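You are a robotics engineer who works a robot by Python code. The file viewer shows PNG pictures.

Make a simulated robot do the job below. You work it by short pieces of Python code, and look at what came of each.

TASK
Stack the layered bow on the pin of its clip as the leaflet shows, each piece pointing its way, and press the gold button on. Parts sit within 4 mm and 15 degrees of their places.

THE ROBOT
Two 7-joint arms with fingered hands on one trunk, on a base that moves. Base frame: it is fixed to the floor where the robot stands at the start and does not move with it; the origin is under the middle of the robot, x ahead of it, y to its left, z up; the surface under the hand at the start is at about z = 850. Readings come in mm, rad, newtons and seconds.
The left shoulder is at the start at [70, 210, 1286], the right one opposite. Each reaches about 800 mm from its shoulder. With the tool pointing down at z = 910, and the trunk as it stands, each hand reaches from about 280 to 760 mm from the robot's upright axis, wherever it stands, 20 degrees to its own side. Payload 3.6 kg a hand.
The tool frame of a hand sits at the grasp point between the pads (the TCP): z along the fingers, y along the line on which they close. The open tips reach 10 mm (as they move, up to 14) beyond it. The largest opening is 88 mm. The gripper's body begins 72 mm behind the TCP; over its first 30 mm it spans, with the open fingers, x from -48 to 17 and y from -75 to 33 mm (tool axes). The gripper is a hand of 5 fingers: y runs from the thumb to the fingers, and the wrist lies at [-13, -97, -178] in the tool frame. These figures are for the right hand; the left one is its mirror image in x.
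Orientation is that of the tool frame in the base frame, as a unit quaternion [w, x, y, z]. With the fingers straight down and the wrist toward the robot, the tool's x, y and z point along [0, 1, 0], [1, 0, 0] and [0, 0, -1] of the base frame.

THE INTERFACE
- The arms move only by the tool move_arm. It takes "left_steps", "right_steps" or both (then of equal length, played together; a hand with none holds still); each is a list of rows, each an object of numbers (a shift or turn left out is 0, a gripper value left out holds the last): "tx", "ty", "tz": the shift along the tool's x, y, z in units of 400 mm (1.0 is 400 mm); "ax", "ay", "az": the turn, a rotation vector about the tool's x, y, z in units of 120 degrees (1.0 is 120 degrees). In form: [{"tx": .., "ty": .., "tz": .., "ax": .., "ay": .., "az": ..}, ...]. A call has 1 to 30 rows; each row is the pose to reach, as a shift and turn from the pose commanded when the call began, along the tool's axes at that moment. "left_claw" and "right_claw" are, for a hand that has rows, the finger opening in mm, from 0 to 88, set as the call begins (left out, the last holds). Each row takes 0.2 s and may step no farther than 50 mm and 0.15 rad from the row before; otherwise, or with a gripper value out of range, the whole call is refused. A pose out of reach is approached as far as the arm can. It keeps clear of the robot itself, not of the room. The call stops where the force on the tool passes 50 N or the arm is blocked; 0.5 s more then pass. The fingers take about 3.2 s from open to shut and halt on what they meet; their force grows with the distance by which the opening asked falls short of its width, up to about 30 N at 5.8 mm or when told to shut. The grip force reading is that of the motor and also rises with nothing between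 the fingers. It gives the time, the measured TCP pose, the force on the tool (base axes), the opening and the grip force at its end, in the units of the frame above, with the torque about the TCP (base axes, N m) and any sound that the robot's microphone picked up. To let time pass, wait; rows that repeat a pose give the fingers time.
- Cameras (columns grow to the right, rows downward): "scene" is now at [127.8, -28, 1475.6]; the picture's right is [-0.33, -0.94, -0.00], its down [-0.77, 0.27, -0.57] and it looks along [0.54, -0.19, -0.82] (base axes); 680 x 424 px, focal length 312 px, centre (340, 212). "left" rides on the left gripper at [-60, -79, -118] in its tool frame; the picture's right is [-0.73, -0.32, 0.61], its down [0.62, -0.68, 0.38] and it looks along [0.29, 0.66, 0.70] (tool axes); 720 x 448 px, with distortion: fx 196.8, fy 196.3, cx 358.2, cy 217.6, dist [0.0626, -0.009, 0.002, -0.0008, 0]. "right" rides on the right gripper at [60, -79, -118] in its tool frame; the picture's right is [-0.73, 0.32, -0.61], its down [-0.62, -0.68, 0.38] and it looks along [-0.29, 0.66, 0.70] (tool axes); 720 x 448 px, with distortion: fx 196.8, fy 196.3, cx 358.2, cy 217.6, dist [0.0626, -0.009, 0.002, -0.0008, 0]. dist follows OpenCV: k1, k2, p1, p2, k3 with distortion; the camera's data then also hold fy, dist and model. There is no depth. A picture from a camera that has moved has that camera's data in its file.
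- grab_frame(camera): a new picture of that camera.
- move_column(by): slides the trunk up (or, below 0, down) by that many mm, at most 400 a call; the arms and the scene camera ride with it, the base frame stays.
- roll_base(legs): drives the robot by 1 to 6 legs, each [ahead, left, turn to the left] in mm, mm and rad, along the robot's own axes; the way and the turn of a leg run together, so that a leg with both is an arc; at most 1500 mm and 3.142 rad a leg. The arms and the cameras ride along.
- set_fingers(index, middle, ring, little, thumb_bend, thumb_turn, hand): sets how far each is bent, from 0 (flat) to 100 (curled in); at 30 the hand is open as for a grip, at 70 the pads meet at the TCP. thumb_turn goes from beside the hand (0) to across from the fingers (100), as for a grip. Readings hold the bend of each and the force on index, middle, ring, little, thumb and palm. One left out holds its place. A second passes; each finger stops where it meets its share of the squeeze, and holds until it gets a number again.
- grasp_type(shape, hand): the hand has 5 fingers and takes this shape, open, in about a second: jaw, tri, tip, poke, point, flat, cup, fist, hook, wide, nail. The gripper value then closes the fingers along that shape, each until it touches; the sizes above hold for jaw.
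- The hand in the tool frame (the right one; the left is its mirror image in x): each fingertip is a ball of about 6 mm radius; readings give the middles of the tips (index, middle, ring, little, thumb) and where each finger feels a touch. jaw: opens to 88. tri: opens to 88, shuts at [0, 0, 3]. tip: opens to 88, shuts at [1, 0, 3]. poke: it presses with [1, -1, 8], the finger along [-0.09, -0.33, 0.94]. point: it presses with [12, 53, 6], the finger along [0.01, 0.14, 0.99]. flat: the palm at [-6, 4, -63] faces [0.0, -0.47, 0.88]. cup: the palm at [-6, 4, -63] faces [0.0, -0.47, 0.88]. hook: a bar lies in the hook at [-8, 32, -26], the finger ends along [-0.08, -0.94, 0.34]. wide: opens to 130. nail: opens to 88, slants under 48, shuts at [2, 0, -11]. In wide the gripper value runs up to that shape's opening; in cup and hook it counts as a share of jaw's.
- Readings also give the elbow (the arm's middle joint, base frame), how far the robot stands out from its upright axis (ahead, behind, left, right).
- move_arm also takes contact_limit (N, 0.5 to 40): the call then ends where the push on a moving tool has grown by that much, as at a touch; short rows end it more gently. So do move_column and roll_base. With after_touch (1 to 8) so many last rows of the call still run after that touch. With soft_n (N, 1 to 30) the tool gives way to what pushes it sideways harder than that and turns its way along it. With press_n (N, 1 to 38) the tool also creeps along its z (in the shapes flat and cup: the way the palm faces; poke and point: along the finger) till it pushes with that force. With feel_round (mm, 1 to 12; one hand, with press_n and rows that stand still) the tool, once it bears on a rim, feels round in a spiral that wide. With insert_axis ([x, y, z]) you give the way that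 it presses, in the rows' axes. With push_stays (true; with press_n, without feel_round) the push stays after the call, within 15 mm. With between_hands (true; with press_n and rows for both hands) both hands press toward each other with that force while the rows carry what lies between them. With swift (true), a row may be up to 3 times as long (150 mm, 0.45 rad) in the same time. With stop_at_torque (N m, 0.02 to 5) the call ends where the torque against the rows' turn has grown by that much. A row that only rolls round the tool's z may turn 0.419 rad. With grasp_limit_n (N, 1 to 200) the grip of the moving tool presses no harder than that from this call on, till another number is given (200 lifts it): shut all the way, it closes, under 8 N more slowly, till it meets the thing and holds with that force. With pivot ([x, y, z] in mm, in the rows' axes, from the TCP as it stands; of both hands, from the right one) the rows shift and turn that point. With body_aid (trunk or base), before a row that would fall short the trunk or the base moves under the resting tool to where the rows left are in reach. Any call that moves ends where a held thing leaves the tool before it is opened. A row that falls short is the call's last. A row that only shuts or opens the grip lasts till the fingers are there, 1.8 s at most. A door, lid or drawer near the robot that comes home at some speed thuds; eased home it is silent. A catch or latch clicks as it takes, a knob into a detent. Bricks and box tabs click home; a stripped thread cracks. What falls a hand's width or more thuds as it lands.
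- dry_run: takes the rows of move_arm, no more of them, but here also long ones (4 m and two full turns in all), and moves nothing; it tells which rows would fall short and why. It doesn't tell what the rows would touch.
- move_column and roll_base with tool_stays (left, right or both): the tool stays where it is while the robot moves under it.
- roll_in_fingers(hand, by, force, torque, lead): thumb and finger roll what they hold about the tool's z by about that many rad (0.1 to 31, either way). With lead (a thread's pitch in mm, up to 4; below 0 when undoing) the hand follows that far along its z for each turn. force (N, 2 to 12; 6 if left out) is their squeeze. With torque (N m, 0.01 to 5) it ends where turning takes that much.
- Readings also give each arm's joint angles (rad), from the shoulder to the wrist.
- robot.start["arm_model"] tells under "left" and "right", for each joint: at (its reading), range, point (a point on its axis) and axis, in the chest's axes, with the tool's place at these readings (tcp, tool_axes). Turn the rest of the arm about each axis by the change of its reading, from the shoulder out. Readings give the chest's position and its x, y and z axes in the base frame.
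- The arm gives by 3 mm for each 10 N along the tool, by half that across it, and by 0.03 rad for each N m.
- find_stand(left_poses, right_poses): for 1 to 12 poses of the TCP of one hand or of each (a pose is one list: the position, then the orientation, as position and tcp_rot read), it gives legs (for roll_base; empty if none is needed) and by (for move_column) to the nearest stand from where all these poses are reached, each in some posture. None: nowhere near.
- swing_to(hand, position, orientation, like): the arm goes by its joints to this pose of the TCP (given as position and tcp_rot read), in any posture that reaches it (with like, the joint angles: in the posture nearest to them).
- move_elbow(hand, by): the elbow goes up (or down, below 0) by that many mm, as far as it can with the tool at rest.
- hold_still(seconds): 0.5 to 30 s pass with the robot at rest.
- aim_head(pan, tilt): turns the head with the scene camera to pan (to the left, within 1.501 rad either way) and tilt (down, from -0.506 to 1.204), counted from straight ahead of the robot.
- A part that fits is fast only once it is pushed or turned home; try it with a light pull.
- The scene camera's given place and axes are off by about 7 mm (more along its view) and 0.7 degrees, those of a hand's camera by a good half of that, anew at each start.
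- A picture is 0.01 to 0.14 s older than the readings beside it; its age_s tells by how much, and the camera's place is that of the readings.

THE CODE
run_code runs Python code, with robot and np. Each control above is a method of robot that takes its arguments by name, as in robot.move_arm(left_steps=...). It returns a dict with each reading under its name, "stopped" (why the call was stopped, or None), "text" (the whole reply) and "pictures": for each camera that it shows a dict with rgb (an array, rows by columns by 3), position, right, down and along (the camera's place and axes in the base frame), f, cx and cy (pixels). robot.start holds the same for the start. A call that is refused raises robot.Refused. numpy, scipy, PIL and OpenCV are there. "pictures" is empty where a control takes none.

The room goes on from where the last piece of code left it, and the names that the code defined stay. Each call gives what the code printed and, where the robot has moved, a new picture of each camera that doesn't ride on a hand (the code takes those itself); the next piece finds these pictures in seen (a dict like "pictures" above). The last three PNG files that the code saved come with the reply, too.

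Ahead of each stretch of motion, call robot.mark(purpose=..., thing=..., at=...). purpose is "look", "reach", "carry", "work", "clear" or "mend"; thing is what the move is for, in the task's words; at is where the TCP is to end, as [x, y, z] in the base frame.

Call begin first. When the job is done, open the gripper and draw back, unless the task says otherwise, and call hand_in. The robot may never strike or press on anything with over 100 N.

Request:
begin()

```text
The code runs in /workdir/runs/start0.
clock: 0.0
left_position: [607.0, 209.3, 953.2]
left_tcp_rot: [-0.001, 0.707, 0.708, -0.001]
left_wrist_force: [0.2, -0.2, -0.4]
left_wrist_torque: [0.0, -0.01, 0.0]
left_gripper_width: 87.5
left_grip_force: 0.1
left_shape: jaw
left_bend: [30.0, 30.0, 30.0, 30.0, 30.0, 97.0]
left_finger forces: [0.0, 0.0, 0.1, 0.1, 0.0, 0.0]
left_fingertips: [[-5.6, 48.9, 1.7], [9.6, 50.0, 2.8], [23.1, 50.1, 0.2], [36.7, 47.9, -15.9], [0.2, -49.5, 0.9]]
left_joint angles: [0.482, -0.099, 0.145, 1.573, -0.073, -1.395, -0.147]
left_elbow: [233.9, 184.3, 1027.0]
right_position: [421.6, -382.1, 1125.9]
right_tcp_rot: [-0.001, 0.707, 0.707, 0.0]
right_wrist_force: [0.6, -0.6, 0.2]
right_wrist_torque: [0.0, 0.01, -0.02]
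right_gripper_width: 87.6
right_grip_force: 0.0
right_shape: jaw
right_bend: [30.0, 30.0, 30.0, 30.0, 30.0, 97.0]
right_finger forces: [0.0, 0.1, 0.0, 0.0, 0.0, 0.0]
right_fingertips: [[4.5, 49.1, 1.8], [-8.3, 50.4, 2.6], [-23.3, 49.2, 0.6], [-36.4, 47.5, -15.7], [-0.1, -50.1, 0.7]]
right_joint angles: [0.387, 1.906, -0.508, 2.244, 1.326, -0.766, 0.733]
right_elbow: [60.3, -504.4, 1375.9]
trunk travel left (down, up): [-822.0, 118.0]
robot x, y, heading: [1.0, 4.2, -0.003]
stands out: [671.0, 267.0, 267.0, 579.0]
chest position: [3.2, -3.1, 1286.3]
chest axes: [[1.0, 0.0, -0.0021], [0.0, 1.0, 0.0012], [0.0021, -0.0012, 1.0]]
head pan, tilt: [-0.339, 0.96]
at 0 s; pictures: scene
```

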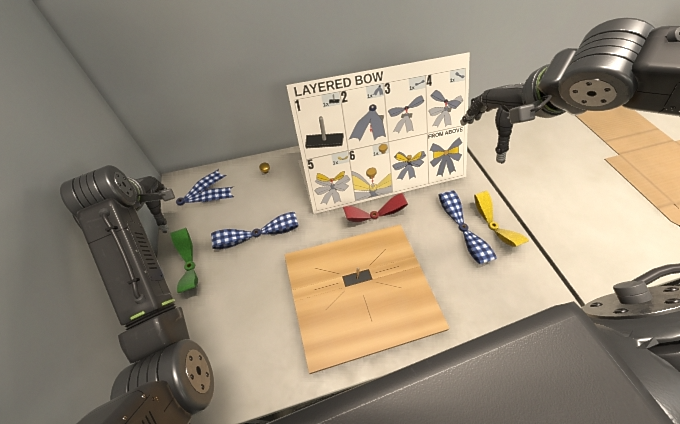

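```python
from PIL import Image
import cv2
print(robot.start.keys())
def save(name, rgb, box=None, scale=1):
    im = Image.fromarray(np.asarray(rgb).astype(np.uint8))
    if box: im = im.crop(box)
    if scale!=1: im = im.resize((int(im.width*scale), int(im.height*scale)), Image.LANCZOS)
    im.save(name)
r = robot.grab_frame(camera='scene')
p = r['pictures']['scene']
print({k:v for k,v in p.items() if k!='rgb'})
def avg(cam, n=8):
    ps=[robot.grab_frame(camera=cam)['pictures'][cam] for i in range(n)]
    q=dict(ps[-1]); q['rgb']=np.mean([np.asarray(x['rgb'],float) for x in ps],0).round().astype(np.uint8)
    return q
S0=avg('scene')
save('a.png', S0['rgb'], (280,45,480,220), 6)
L0=avg('left'); R0=avg('right')
save('b.png', L0['rgb'], None, 2)
save('c.png', R0['rgb'], None, 2)
print({k:v for k,v in R0.items() if k!='rgb'})
print(r['text'])
```

```text
dict_keys(['stopped', 'text', 'clock', 'left_position', 'left_tcp_rot', 'left_wrist_force', 'left_wrist_torque', 'left_gripper_width', 'left_grip_force', 'left_shape', 'left_bend', 'left_finger forces', 'left_fingertips', 'left_joint angles', 'left_elbow', 'right_position', 'right_tcp_rot', 'right_wrist_force', 'right_wrist_torque', 'right_gripper_width', 'right_grip_force', 'right_shape', 'right_bend', 'right_finger forces', 'right_fingertips', 'right_joint angles', 'right_elbow', 'trunk travel left (down, up)', 'robot x, y, heading', 'stands out', 'chest position', 'chest axes', 'head pan, tilt', 'pictures', 'arm_model'])
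{'position': array([ 127.8,  -28. , 1475.6]), 'right': array([-3.319e-01, -9.433e-01, -5.000e-04]), 'down': array([-0.774 ,  0.2726, -0.5715]), 'along': array([ 0.5392, -0.1894, -0.8206]), 'f': 312.0, 'cx': 340.0, 'cy': 212.0, 'age_s': 0.114}
{'position': array([ 341.9, -323.9, 1243.8]), 'right': array([ 0.3247, -0.7261,  0.6061]), 'down': array([-0.6806, -0.6243, -0.3834]), 'along': array([ 0.6568, -0.2879, -0.6969]), 'f': 196.8, 'cx': 358.2, 'cy': 217.6, 'fy': 196.3, 'dist': array([ 0.0626, -0.009 ,  0.002 , -0.0008,  0.    ]), 'model': 'radial', 'age_s': 0.104}
taken
at 0 s; pictures: a.png, b.png, c.png
```

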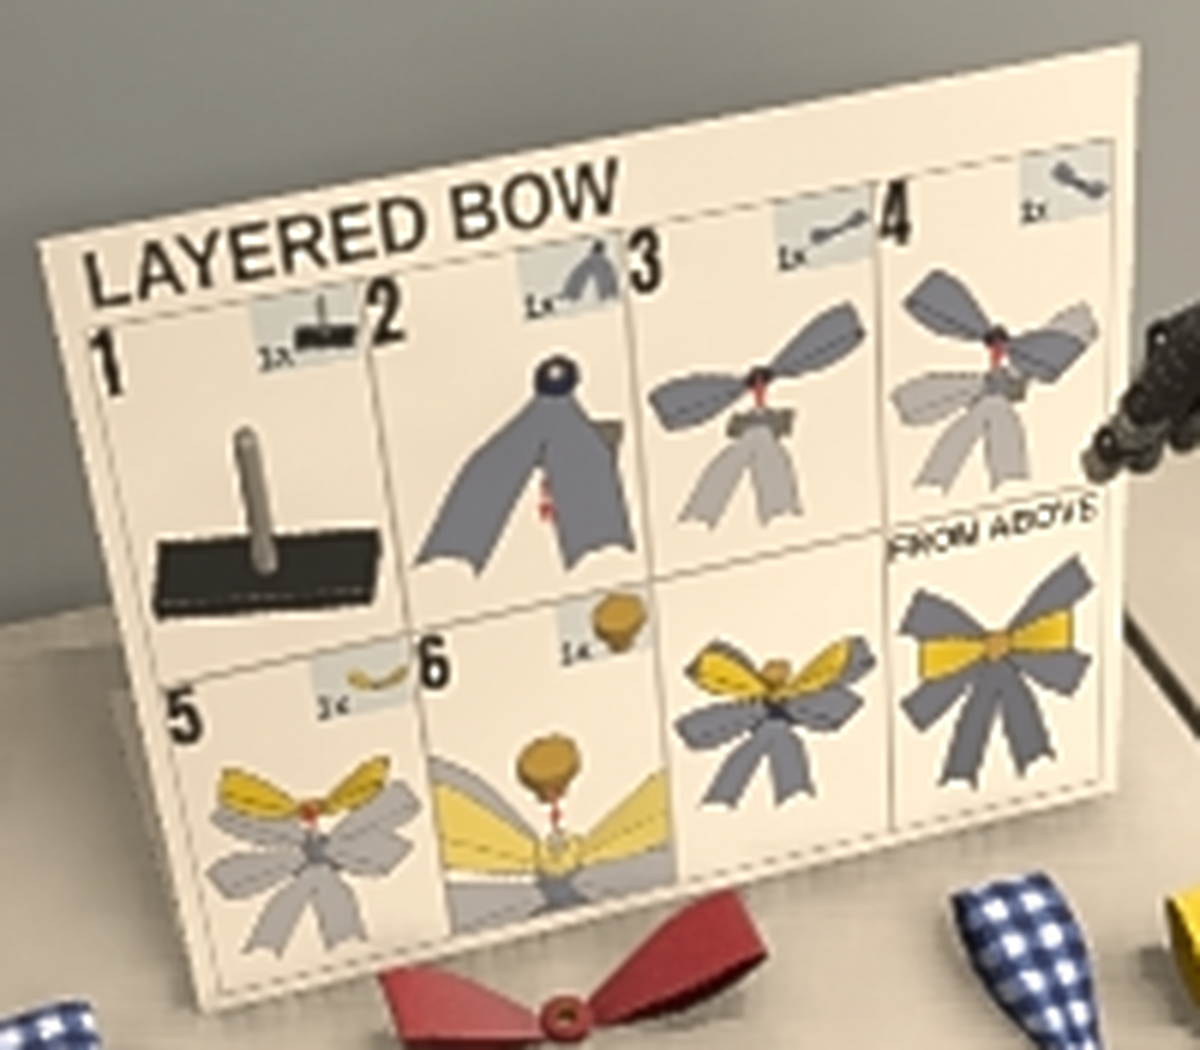

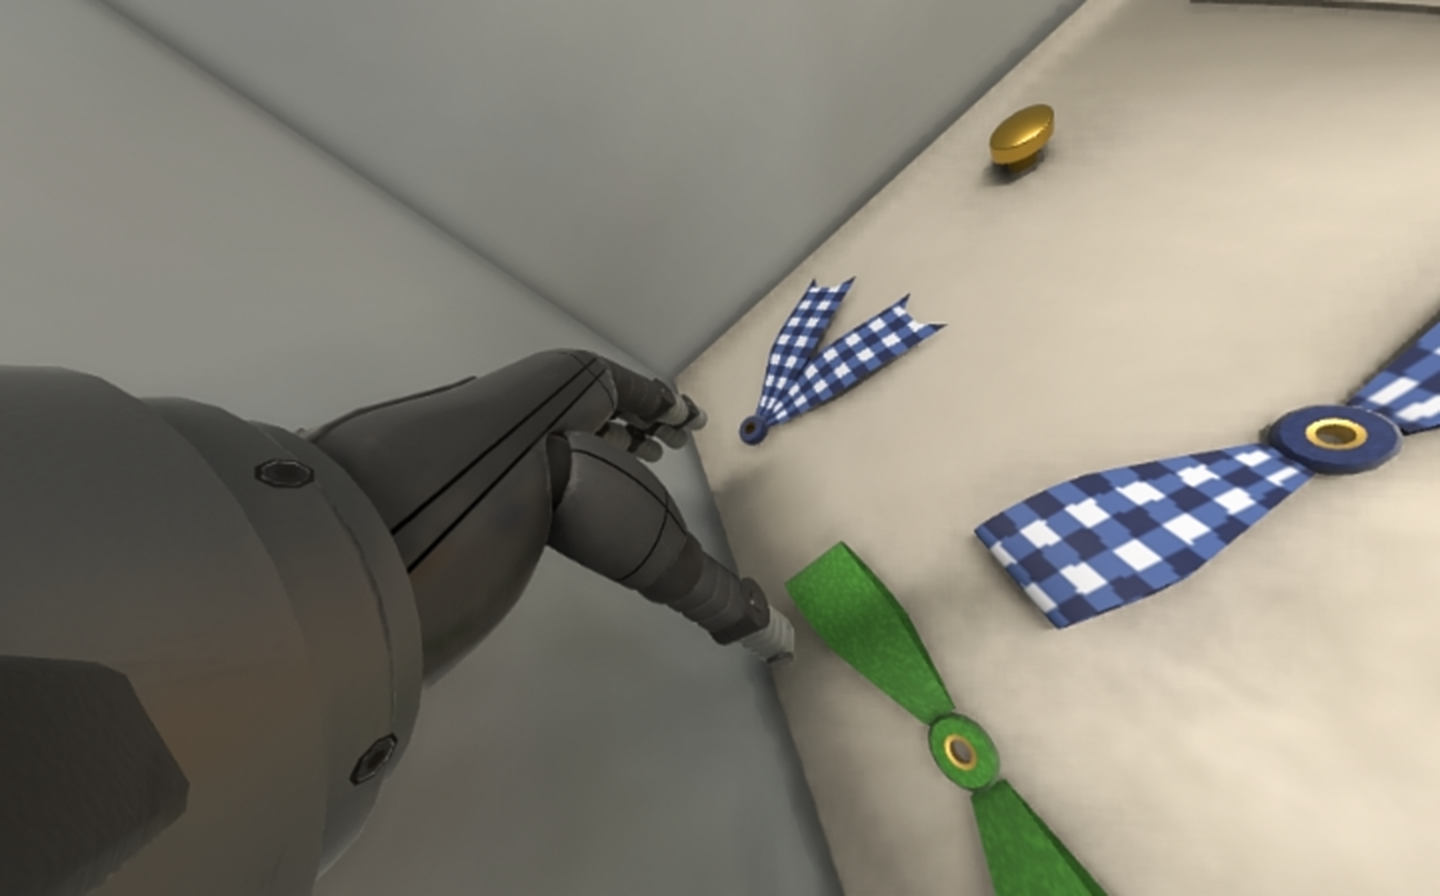

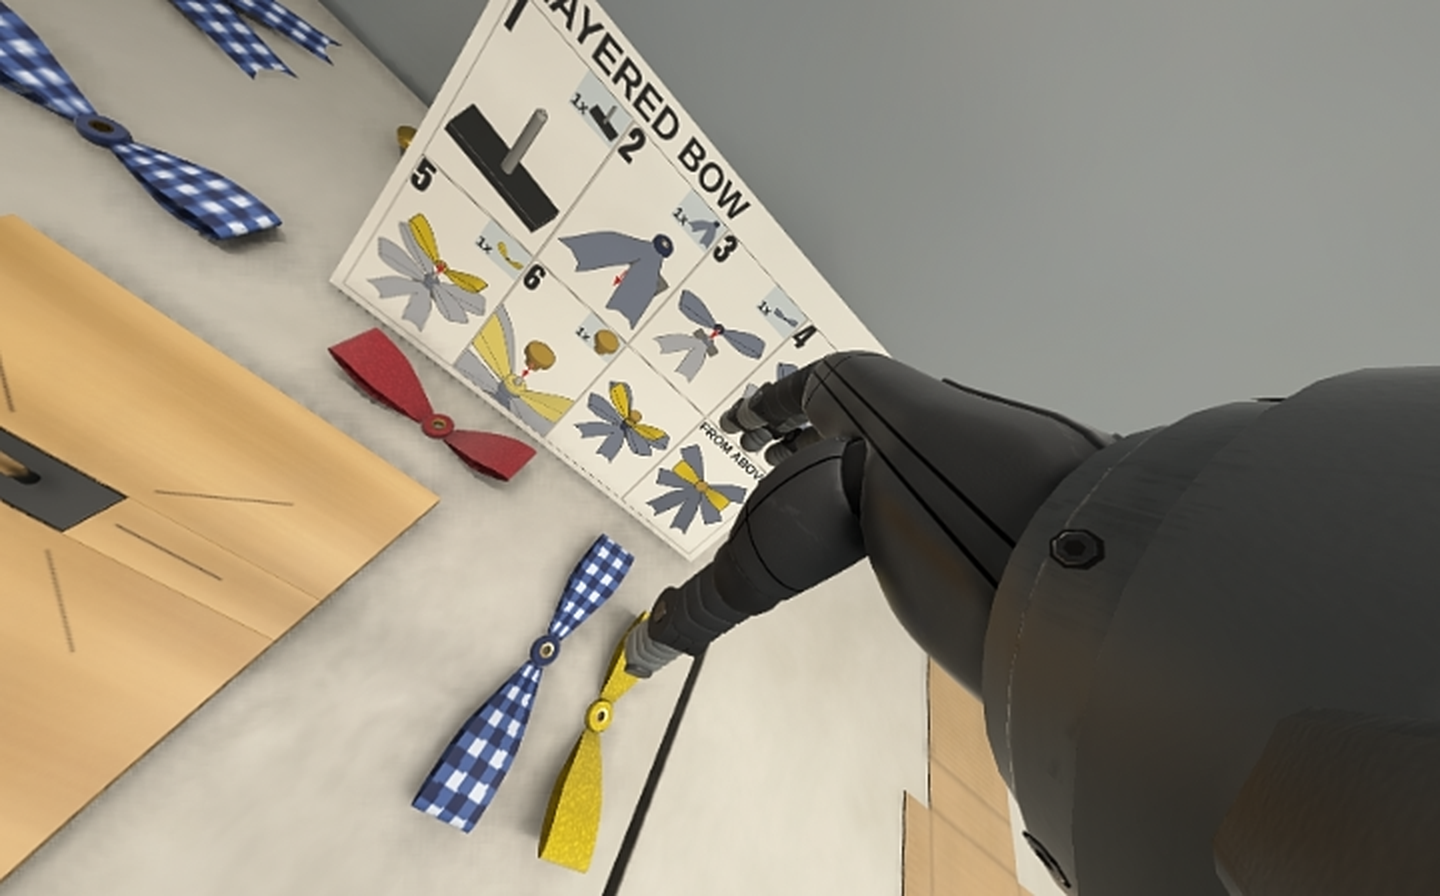

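```python
def camR(p): return np.array([p['right'],p['down'],p['along']],float)
def camK(p): return np.array([[p['f'],0,p['cx']],[0,p.get('fy',p['f']),p['cy']],[0,0,1]],float)
def proj(p, P):
    P=np.atleast_2d(np.asarray(P,float)); c=(P-p['position'])@camR(p).T
    x=c[:,0]/c[:,2]; y=c[:,1]/c[:,2]
    if 'dist' in p:
        k1,k2,p1,p2,k3=p['dist']; r2=x*x+y*y; s=1+k1*r2+k2*r2*r2+k3*r2**3
        x,y = x*s+2*p1*x*y+p2*(r2+2*x*x), y*s+p1*(r2+2*y*y)+2*p2*x*y
    K=camK(p)
    return np.stack([K[0,0]*x+K[0,2],K[1,1]*y+K[1,2]],1)
def ray(p,u,v):
    K=camK(p)
    if 'dist' in p:
        xy=cv2.undistortPointsIter(np.array([[[u,v]]],float),K,np.array(p['dist'],float),None,None,(3,100,1e-9))[0,0]
    else: xy=[(u-K[0,2])/K[0,0],(v-K[1,2])/K[1,1]]
    d=np.array([xy[0],xy[1],1.0])@camR(p)
    return d/np.linalg.norm(d)
def onz(p,u,v,z):
    d=ray(p,u,v); o=np.asarray(p['position'],float)
    return o+d*(z-o[2])/d[2]
def tri(obs):
    A=np.zeros((3,3));b=np.zeros(3)
    for p,u,v in obs:
        d=ray(p,u,v);M=np.eye(3)-np.outer(d,d);A+=M;b+=M@p['position']
    X=np.linalg.solve(A,b)
    return X,[ (proj(p,X)[0]-[u,v]).round(1) for p,u,v in obs]
def ortho(p,xr,yr,z,s=2,grid=50):
    xs=np.arange(xr[1],xr[0],-1/s); ys=np.arange(yr[1],yr[0],-1/s)
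    X,Y=np.meshgrid(xs,ys,indexing='ij')
    P=np.stack([X.ravel(),Y.ravel(),np.full(X.size,z)],1)
    uv=proj(p,P); c=(P-p['position'])@camR(p).T
    bad=(c[:,2]<=0)|((c[:,0]**2+c[:,1]**2)>6*c[:,2]**2); uv[bad]=-10
    uv=uv.reshape(X.shape+(2,)).astype(np.float32)
    im=cv2.remap(np.asarray(p['rgb']).astype(np.uint8),uv[...,0],uv[...,1],cv2.INTER_CUBIC)
    if grid:
        ov=im.copy()
        for x in range(int(np.ceil(xr[0]/grid))*grid,int(xr[1])+1,grid):
            r_=int(round((xr[1]-x)*s)); cv2.line(ov,(0,r_),(im.shape[1],r_),(0,255,255),1); cv2.putText(im,str(x),(2,r_-2),0,0.45,(255,0,0),1);cv2.putText(ov,str(x),(2,r_-2),0,0.45,(255,0,0),1)
        for y in range(int(np.ceil(yr[0]/grid))*grid,int(yr[1])+1,grid):
            c_=int(round((yr[1]-y)*s)); cv2.line(ov,(c_,0),(c_,im.shape[0]),(0,255,255),1); cv2.putText(im,str(y),(c_+2,12),0,0.45,(255,0,0),1);cv2.putText(ov,str(y),(c_+2,12),0,0.45,(255,0,0),1)
        im=cv2.addWeighted(im,0.65,ov,0.35,0)
    return im
save('a.png',ortho(S0,(200,850),(-450,400),850,1.7))
save('b.png',ortho(R0,(200,850),(-450,400),850,1.7))
save('c.png',ortho(L0,(200,850),(-450,400),850,1.7))
print(robot.start['arm_model'])
```

```text
{'left': {'at': [0.48189, -0.09948, 0.14504, 1.57219, -0.07383, -1.39522, -0.14696], 'range': [[-1.15192, 2.96706], [-0.40143, 2.56563], [-2.56563, 2.56563], [0.03491, 2.51327], [-2.86234, 2.86234], [-1.41372, 1.41372], [-3.00197, 3.00197]], 'point': [[67.3, 143.9, 0.1], [67.3, 211.9, 0.0], [109.9, 202.6, -81.0], [235.0, 185.3, -257.1], [330.7, 195.8, -240.9], [505.3, 224.4, -152.1], [538.5, 224.4, -195.9]], 'axis': [[0.0, -1.0, 0.0012], [0.8852, 0.0006, 0.4653], [-0.463, 0.1004, 0.8807], [0.0822, -0.9844, 0.1554], [-0.8819, -0.1445, -0.4487], [0.1162, -0.9891, 0.0901], [-0.6039, 0.0016, 0.797]], 'slides':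 [False, False, False, False, False, False, False], 'tcp': [602.7, 211.5, -329.6], 'tool_axes': [[0.0005, 1.0, -0.0017], [1.0, -0.0004, 0.0026], [0.0026, -0.0017, -1.0]]}, 'right': {'at': [0.38694, 1.90677, -0.50719, 2.24537, 1.32645, -0.76585, 0.73321], 'range': [[-1.15192, 2.96706], [-0.40143, 2.56563], [-2.56563, 2.56563], [0.03491, 2.51327], [-2.86234, 2.86234], [-1.41372, 1.41372], [-3.00197, 3.00197]], 'point': [[67.3, -140.8, 0.5], [67.3, -208.7, 0.5], [55.8, -295.6, 28.7], [57.5, -502.9, 91.8], [151.3, -484.0, 72.5], [318.8, -392.1, 20.3], [352.0, -392.1, -23.5]], 'axis': [[0.0, -1.0, 0.0012], [-0.9253, -0.0005, -0.3793], [-0.125, -0.9437, 0.3062], [0.1364, 0.2893, 0.9475], [0.8456, 0.4642, -0.2635], [0.5337, -0.7423, 0.4051], [0.6043, -0.0004, -0.7968]], 'slides': [False, False, False, False, False, False, False], 'tcp': [416.2, -379.6, -157.2], 'tool_axes': [[-0.0007, 1.0, -0.001], [1.0, 0.0007, 0.0031], [0.0031, -0.001, -1.0]]}}
at 0 s; pictures: a.png, b.png, c.png
```

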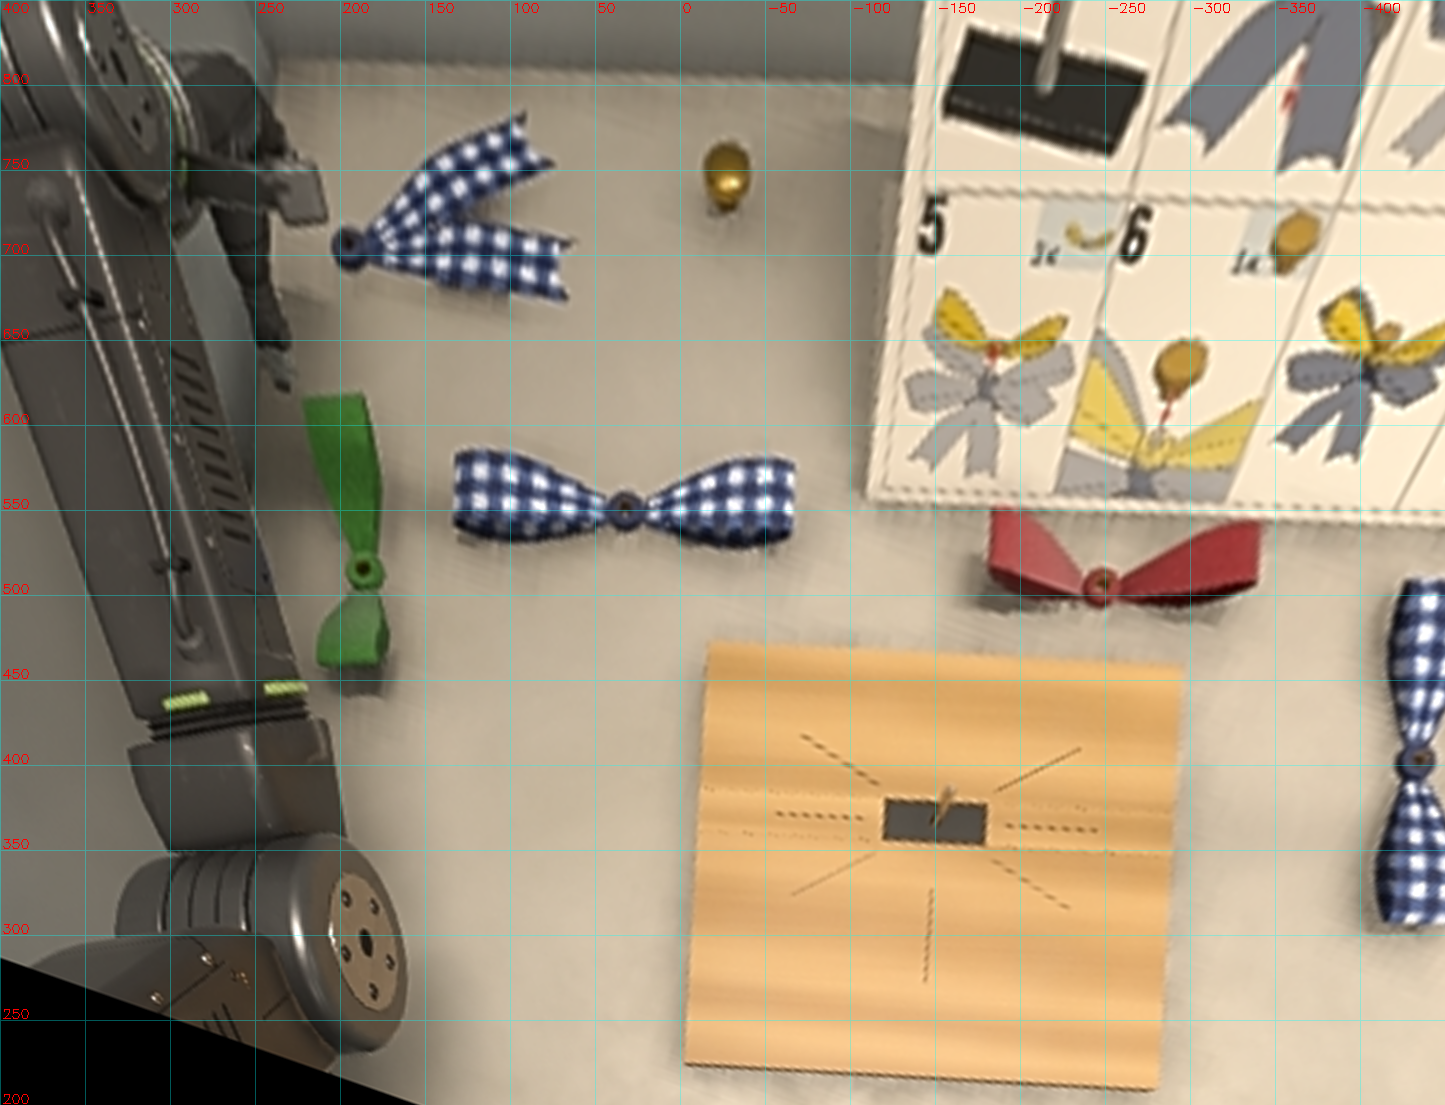

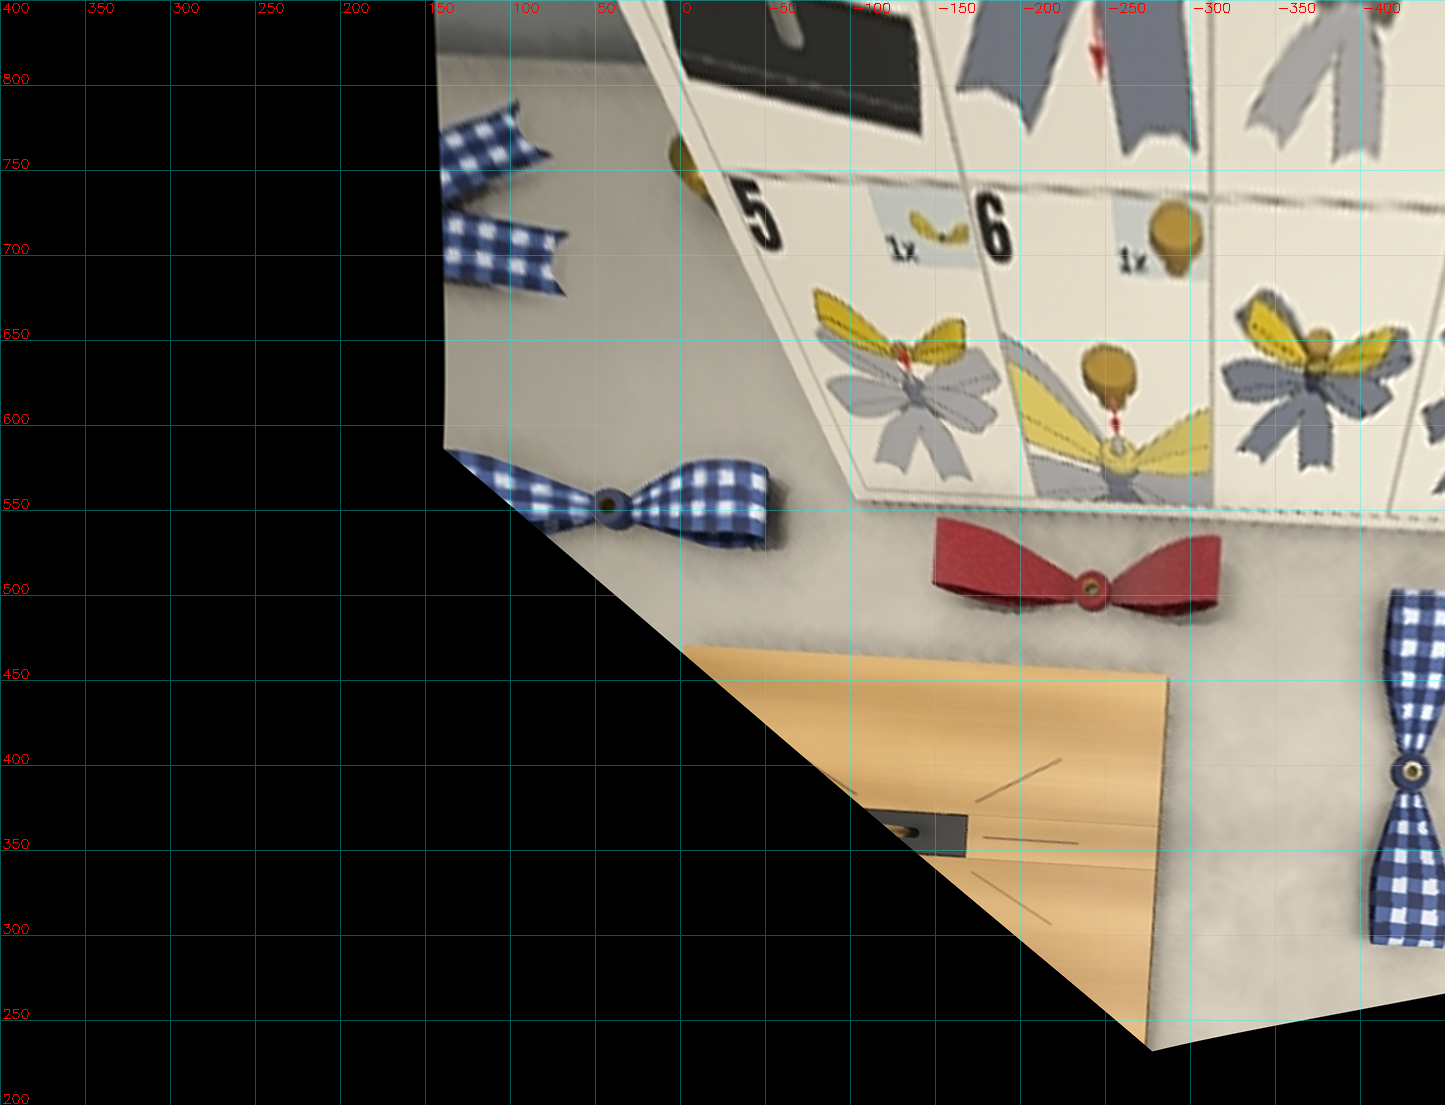

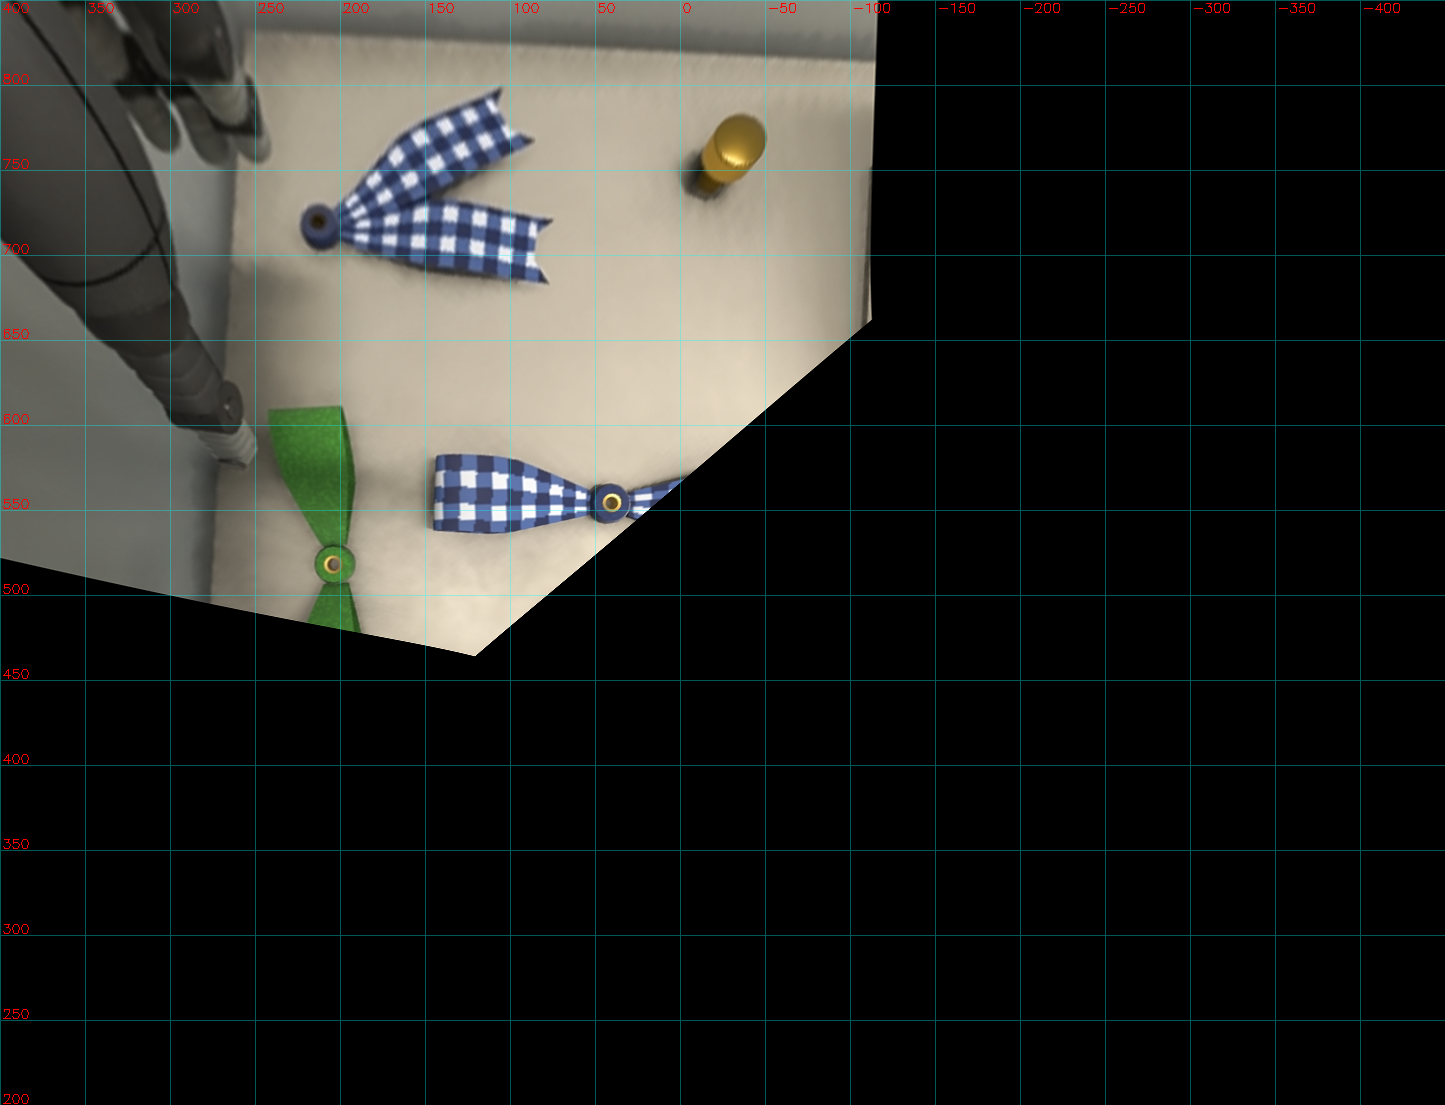

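```python
S0=avg('scene',16);L0=avg('left',16);R0=avg('right',16)
def crop(p,cx,cy,h=20,s=12,marks=None):
    rgb=np.asarray(p['rgb']).astype(np.uint8)
    n=2*h*s
    M=np.array([[1/s,0,cx-h],[0,1/s,cy-h]],float)
    im=cv2.warpAffine(rgb,M,(n,n),flags=cv2.INTER_CUBIC|cv2.WARP_INVERSE_MAP)
    st=5 if h<=20 else (10 if h<=50 else 20)
    for u in range(int(np.ceil((cx-h)/st))*st,int(cx+h)+1,st):
        c=int(round((u-cx+h)*s)); cv2.line(im,(c,0),(c,6),(255,0,0),1); cv2.putText(im,str(u),(c-12,18),0,0.38,(255,0,0),1)
    for v in range(int(np.ceil((cy-h)/st))*st,int(cy+h)+1,st):
        c=int(round((v-cy+h)*s)); cv2.line(im,(0,c),(6,c),(255,0,0),1); cv2.putText(im,str(v),(8,c+4),0,0.38,(255,0,0),1)
    if marks is not None:
        for u,v in marks: cv2.circle(im,(int(round((u-cx+h)*s)),int(round((v-cy+h)*s))),1,(0,255,0),-1)
    return im
save('a.png',np.vstack([np.hstack([crop(S0,357,275),crop(S0,265,168),crop(S0,182,201)]),np.hstack([crop(L0,510,70,30,8),crop(L0,377,214),crop(L0,667,219,40,6)])]))
# leaflet rectified
src=np.float32([[280+38/6,45+240/6],[280+1140/6,45+42/6],[280+1117/6,45+795/6],[280+205/6,45+1012/6]])-0.5
dst=np.float32([[0,0],[1400,0],[1400,990],[0,990]])
H=cv2.getPerspectiveTransform(src,dst)
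save('b.png',cv2.warpPerspective(S0['rgb'],H,(1400,990),flags=cv2.INTER_CUBIC))
save('c.png',ortho(S0,(120,650),(-650,50),850,2))
```

```text
at 0 s; pictures: a.png, b.png, c.png
```

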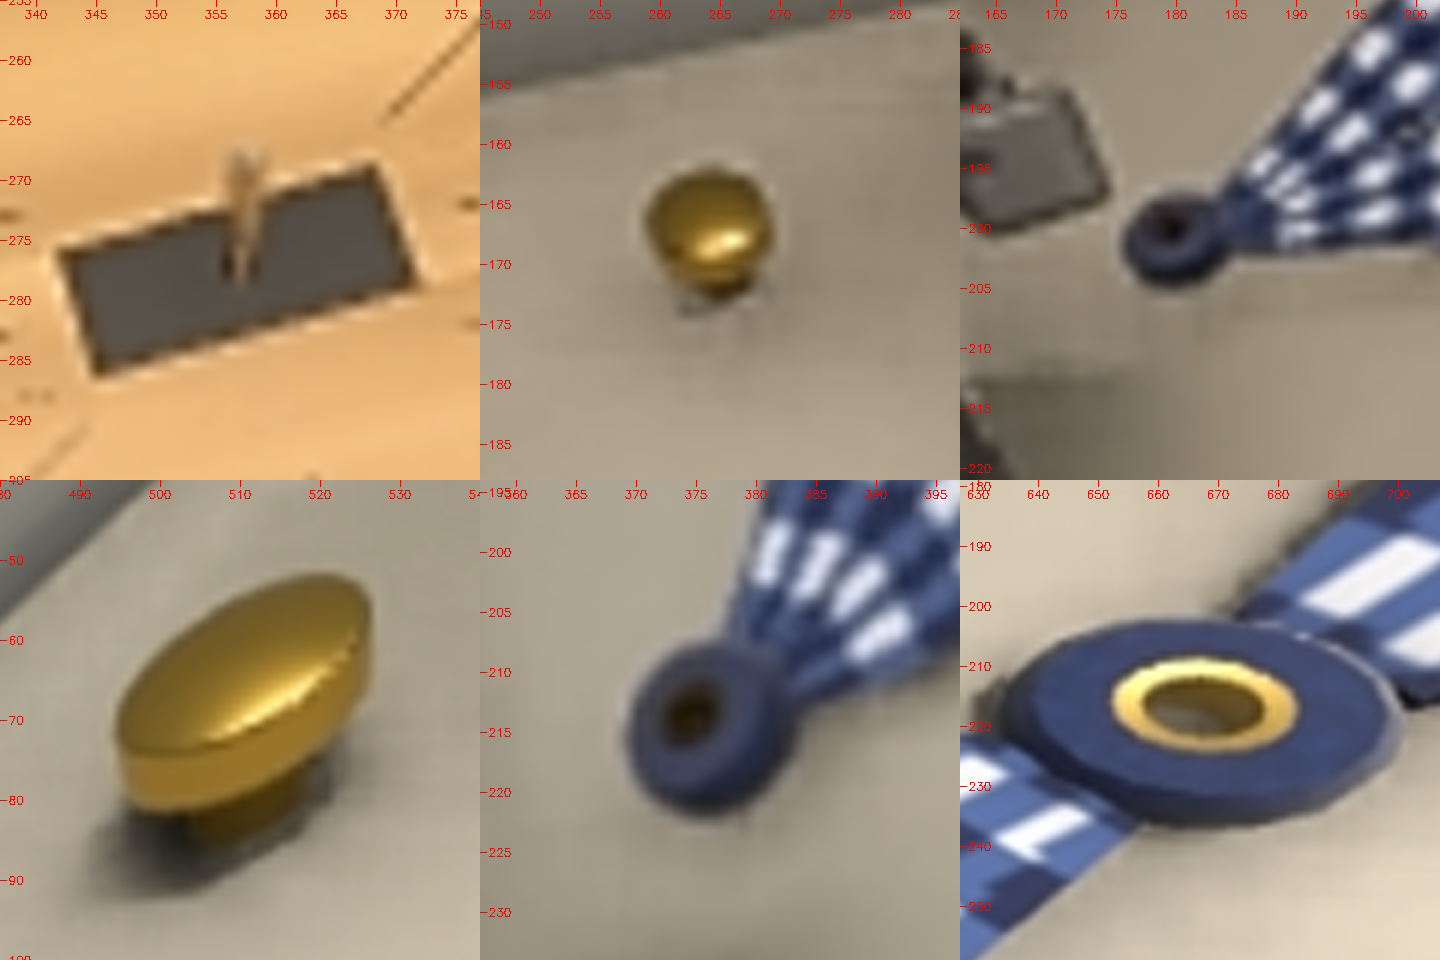

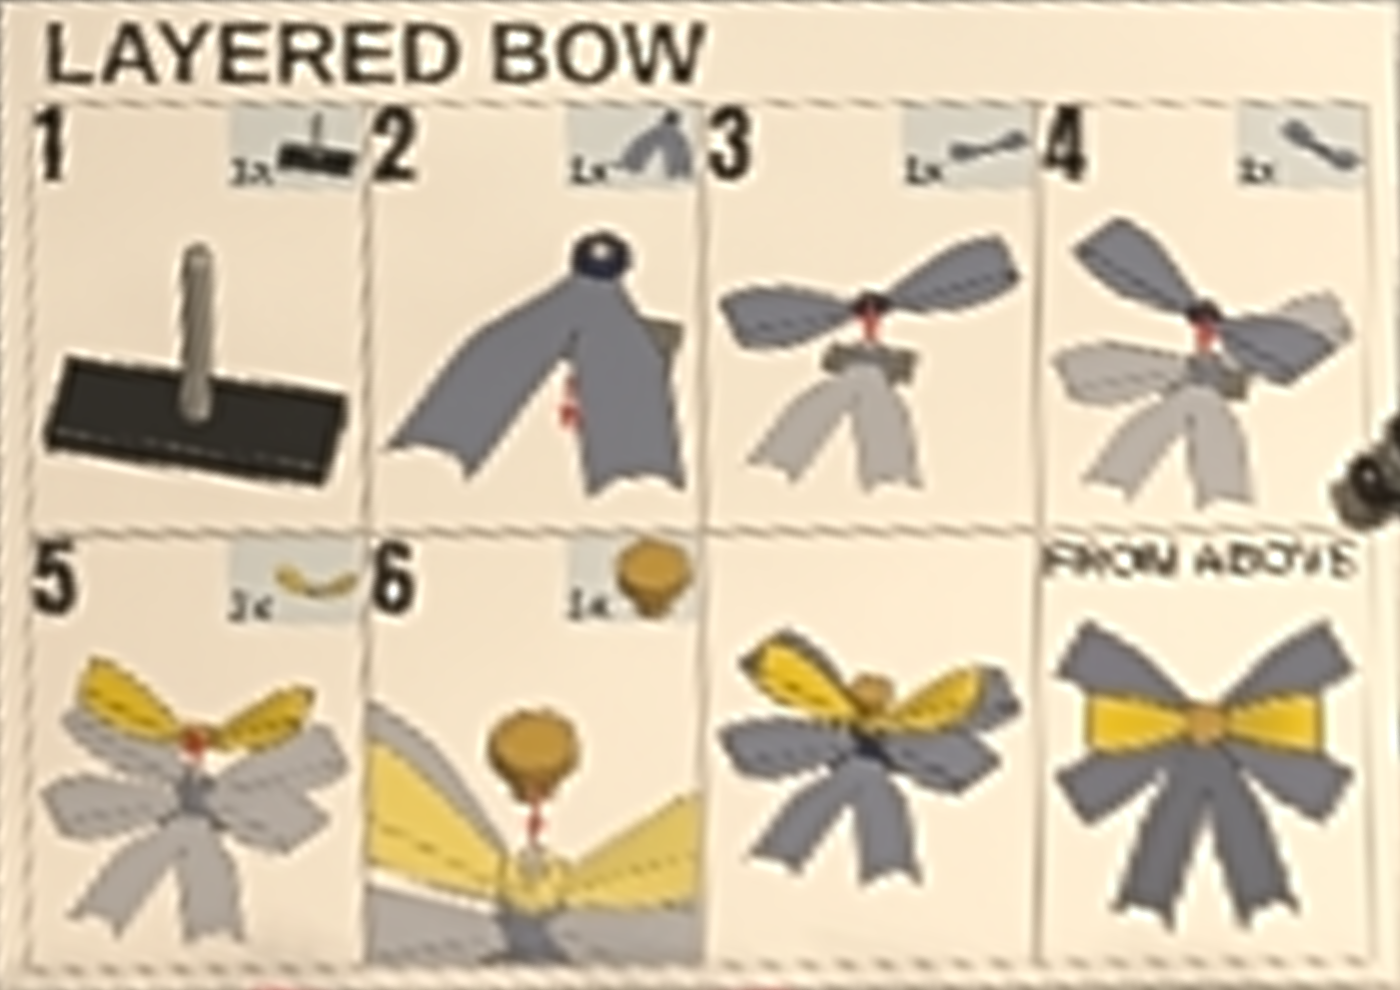

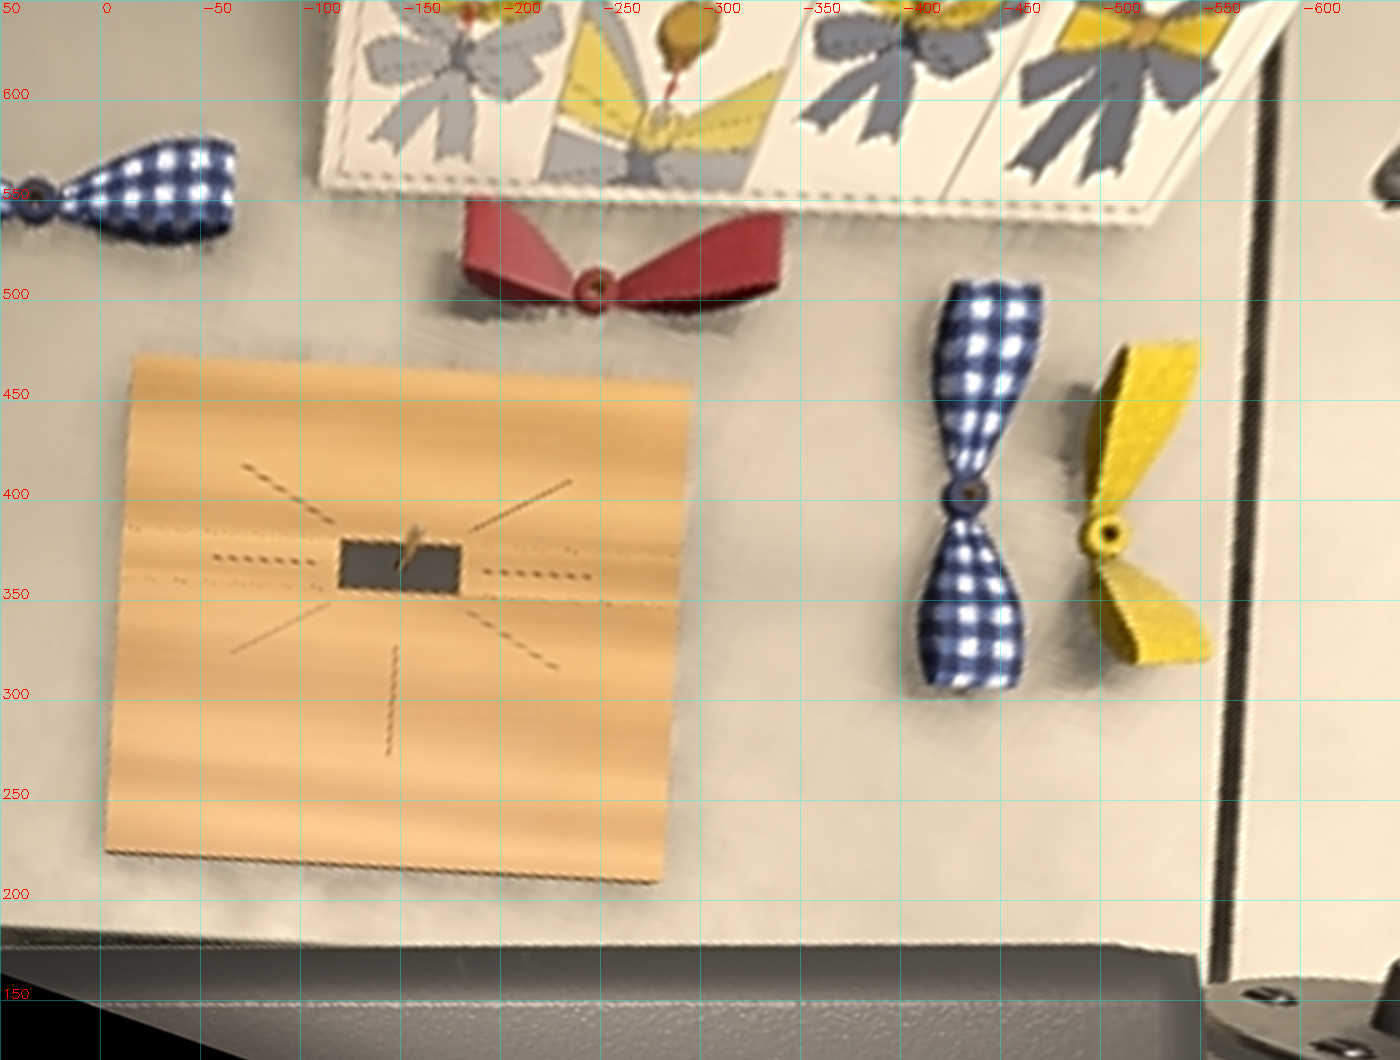

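```python
def sheet(name,items,cols=4,h=15,s=12):
    ims=[crop(p,u,v,h,s) for p,u,v in items]
    while len(ims)%cols: ims.append(np.zeros_like(ims[0]))
    save(name,np.vstack([np.hstack(ims[i:i+cols]) for i in range(0,len(ims),cols)]))
sheet('a.png',[(S0,256,232),(S0,189,265),(S0,374,214),(S0,464,227),(S0,493,225),(S0,285,255),(S0,401,226),(S0,449,330),(S0,218,170),(S0,227,176),(S0,233,187),(S0,234,197)])
sheet('b.png',[(R0,51,63),(R0,218,212),(R0,273,325),(R0,300,358),(R0,12,107),(R0,219,250),(R0,170,22),(R0,166,32),(R0,148,38),(R0,126,40),(R0,63,249),(R0,32,265)])
sheet('c.png',[(L0,480,375),(L0,406,140),(L0,427,139),(L0,454,147),(L0,472,162),(L0,338,188),(R0,15,235),(R0,165,140),(S0,314,213),(R0,345,280),(S0,466,177),(S0,160,172)])
```

```text
at 0 s; pictures: a.png, b.png, c.png
```

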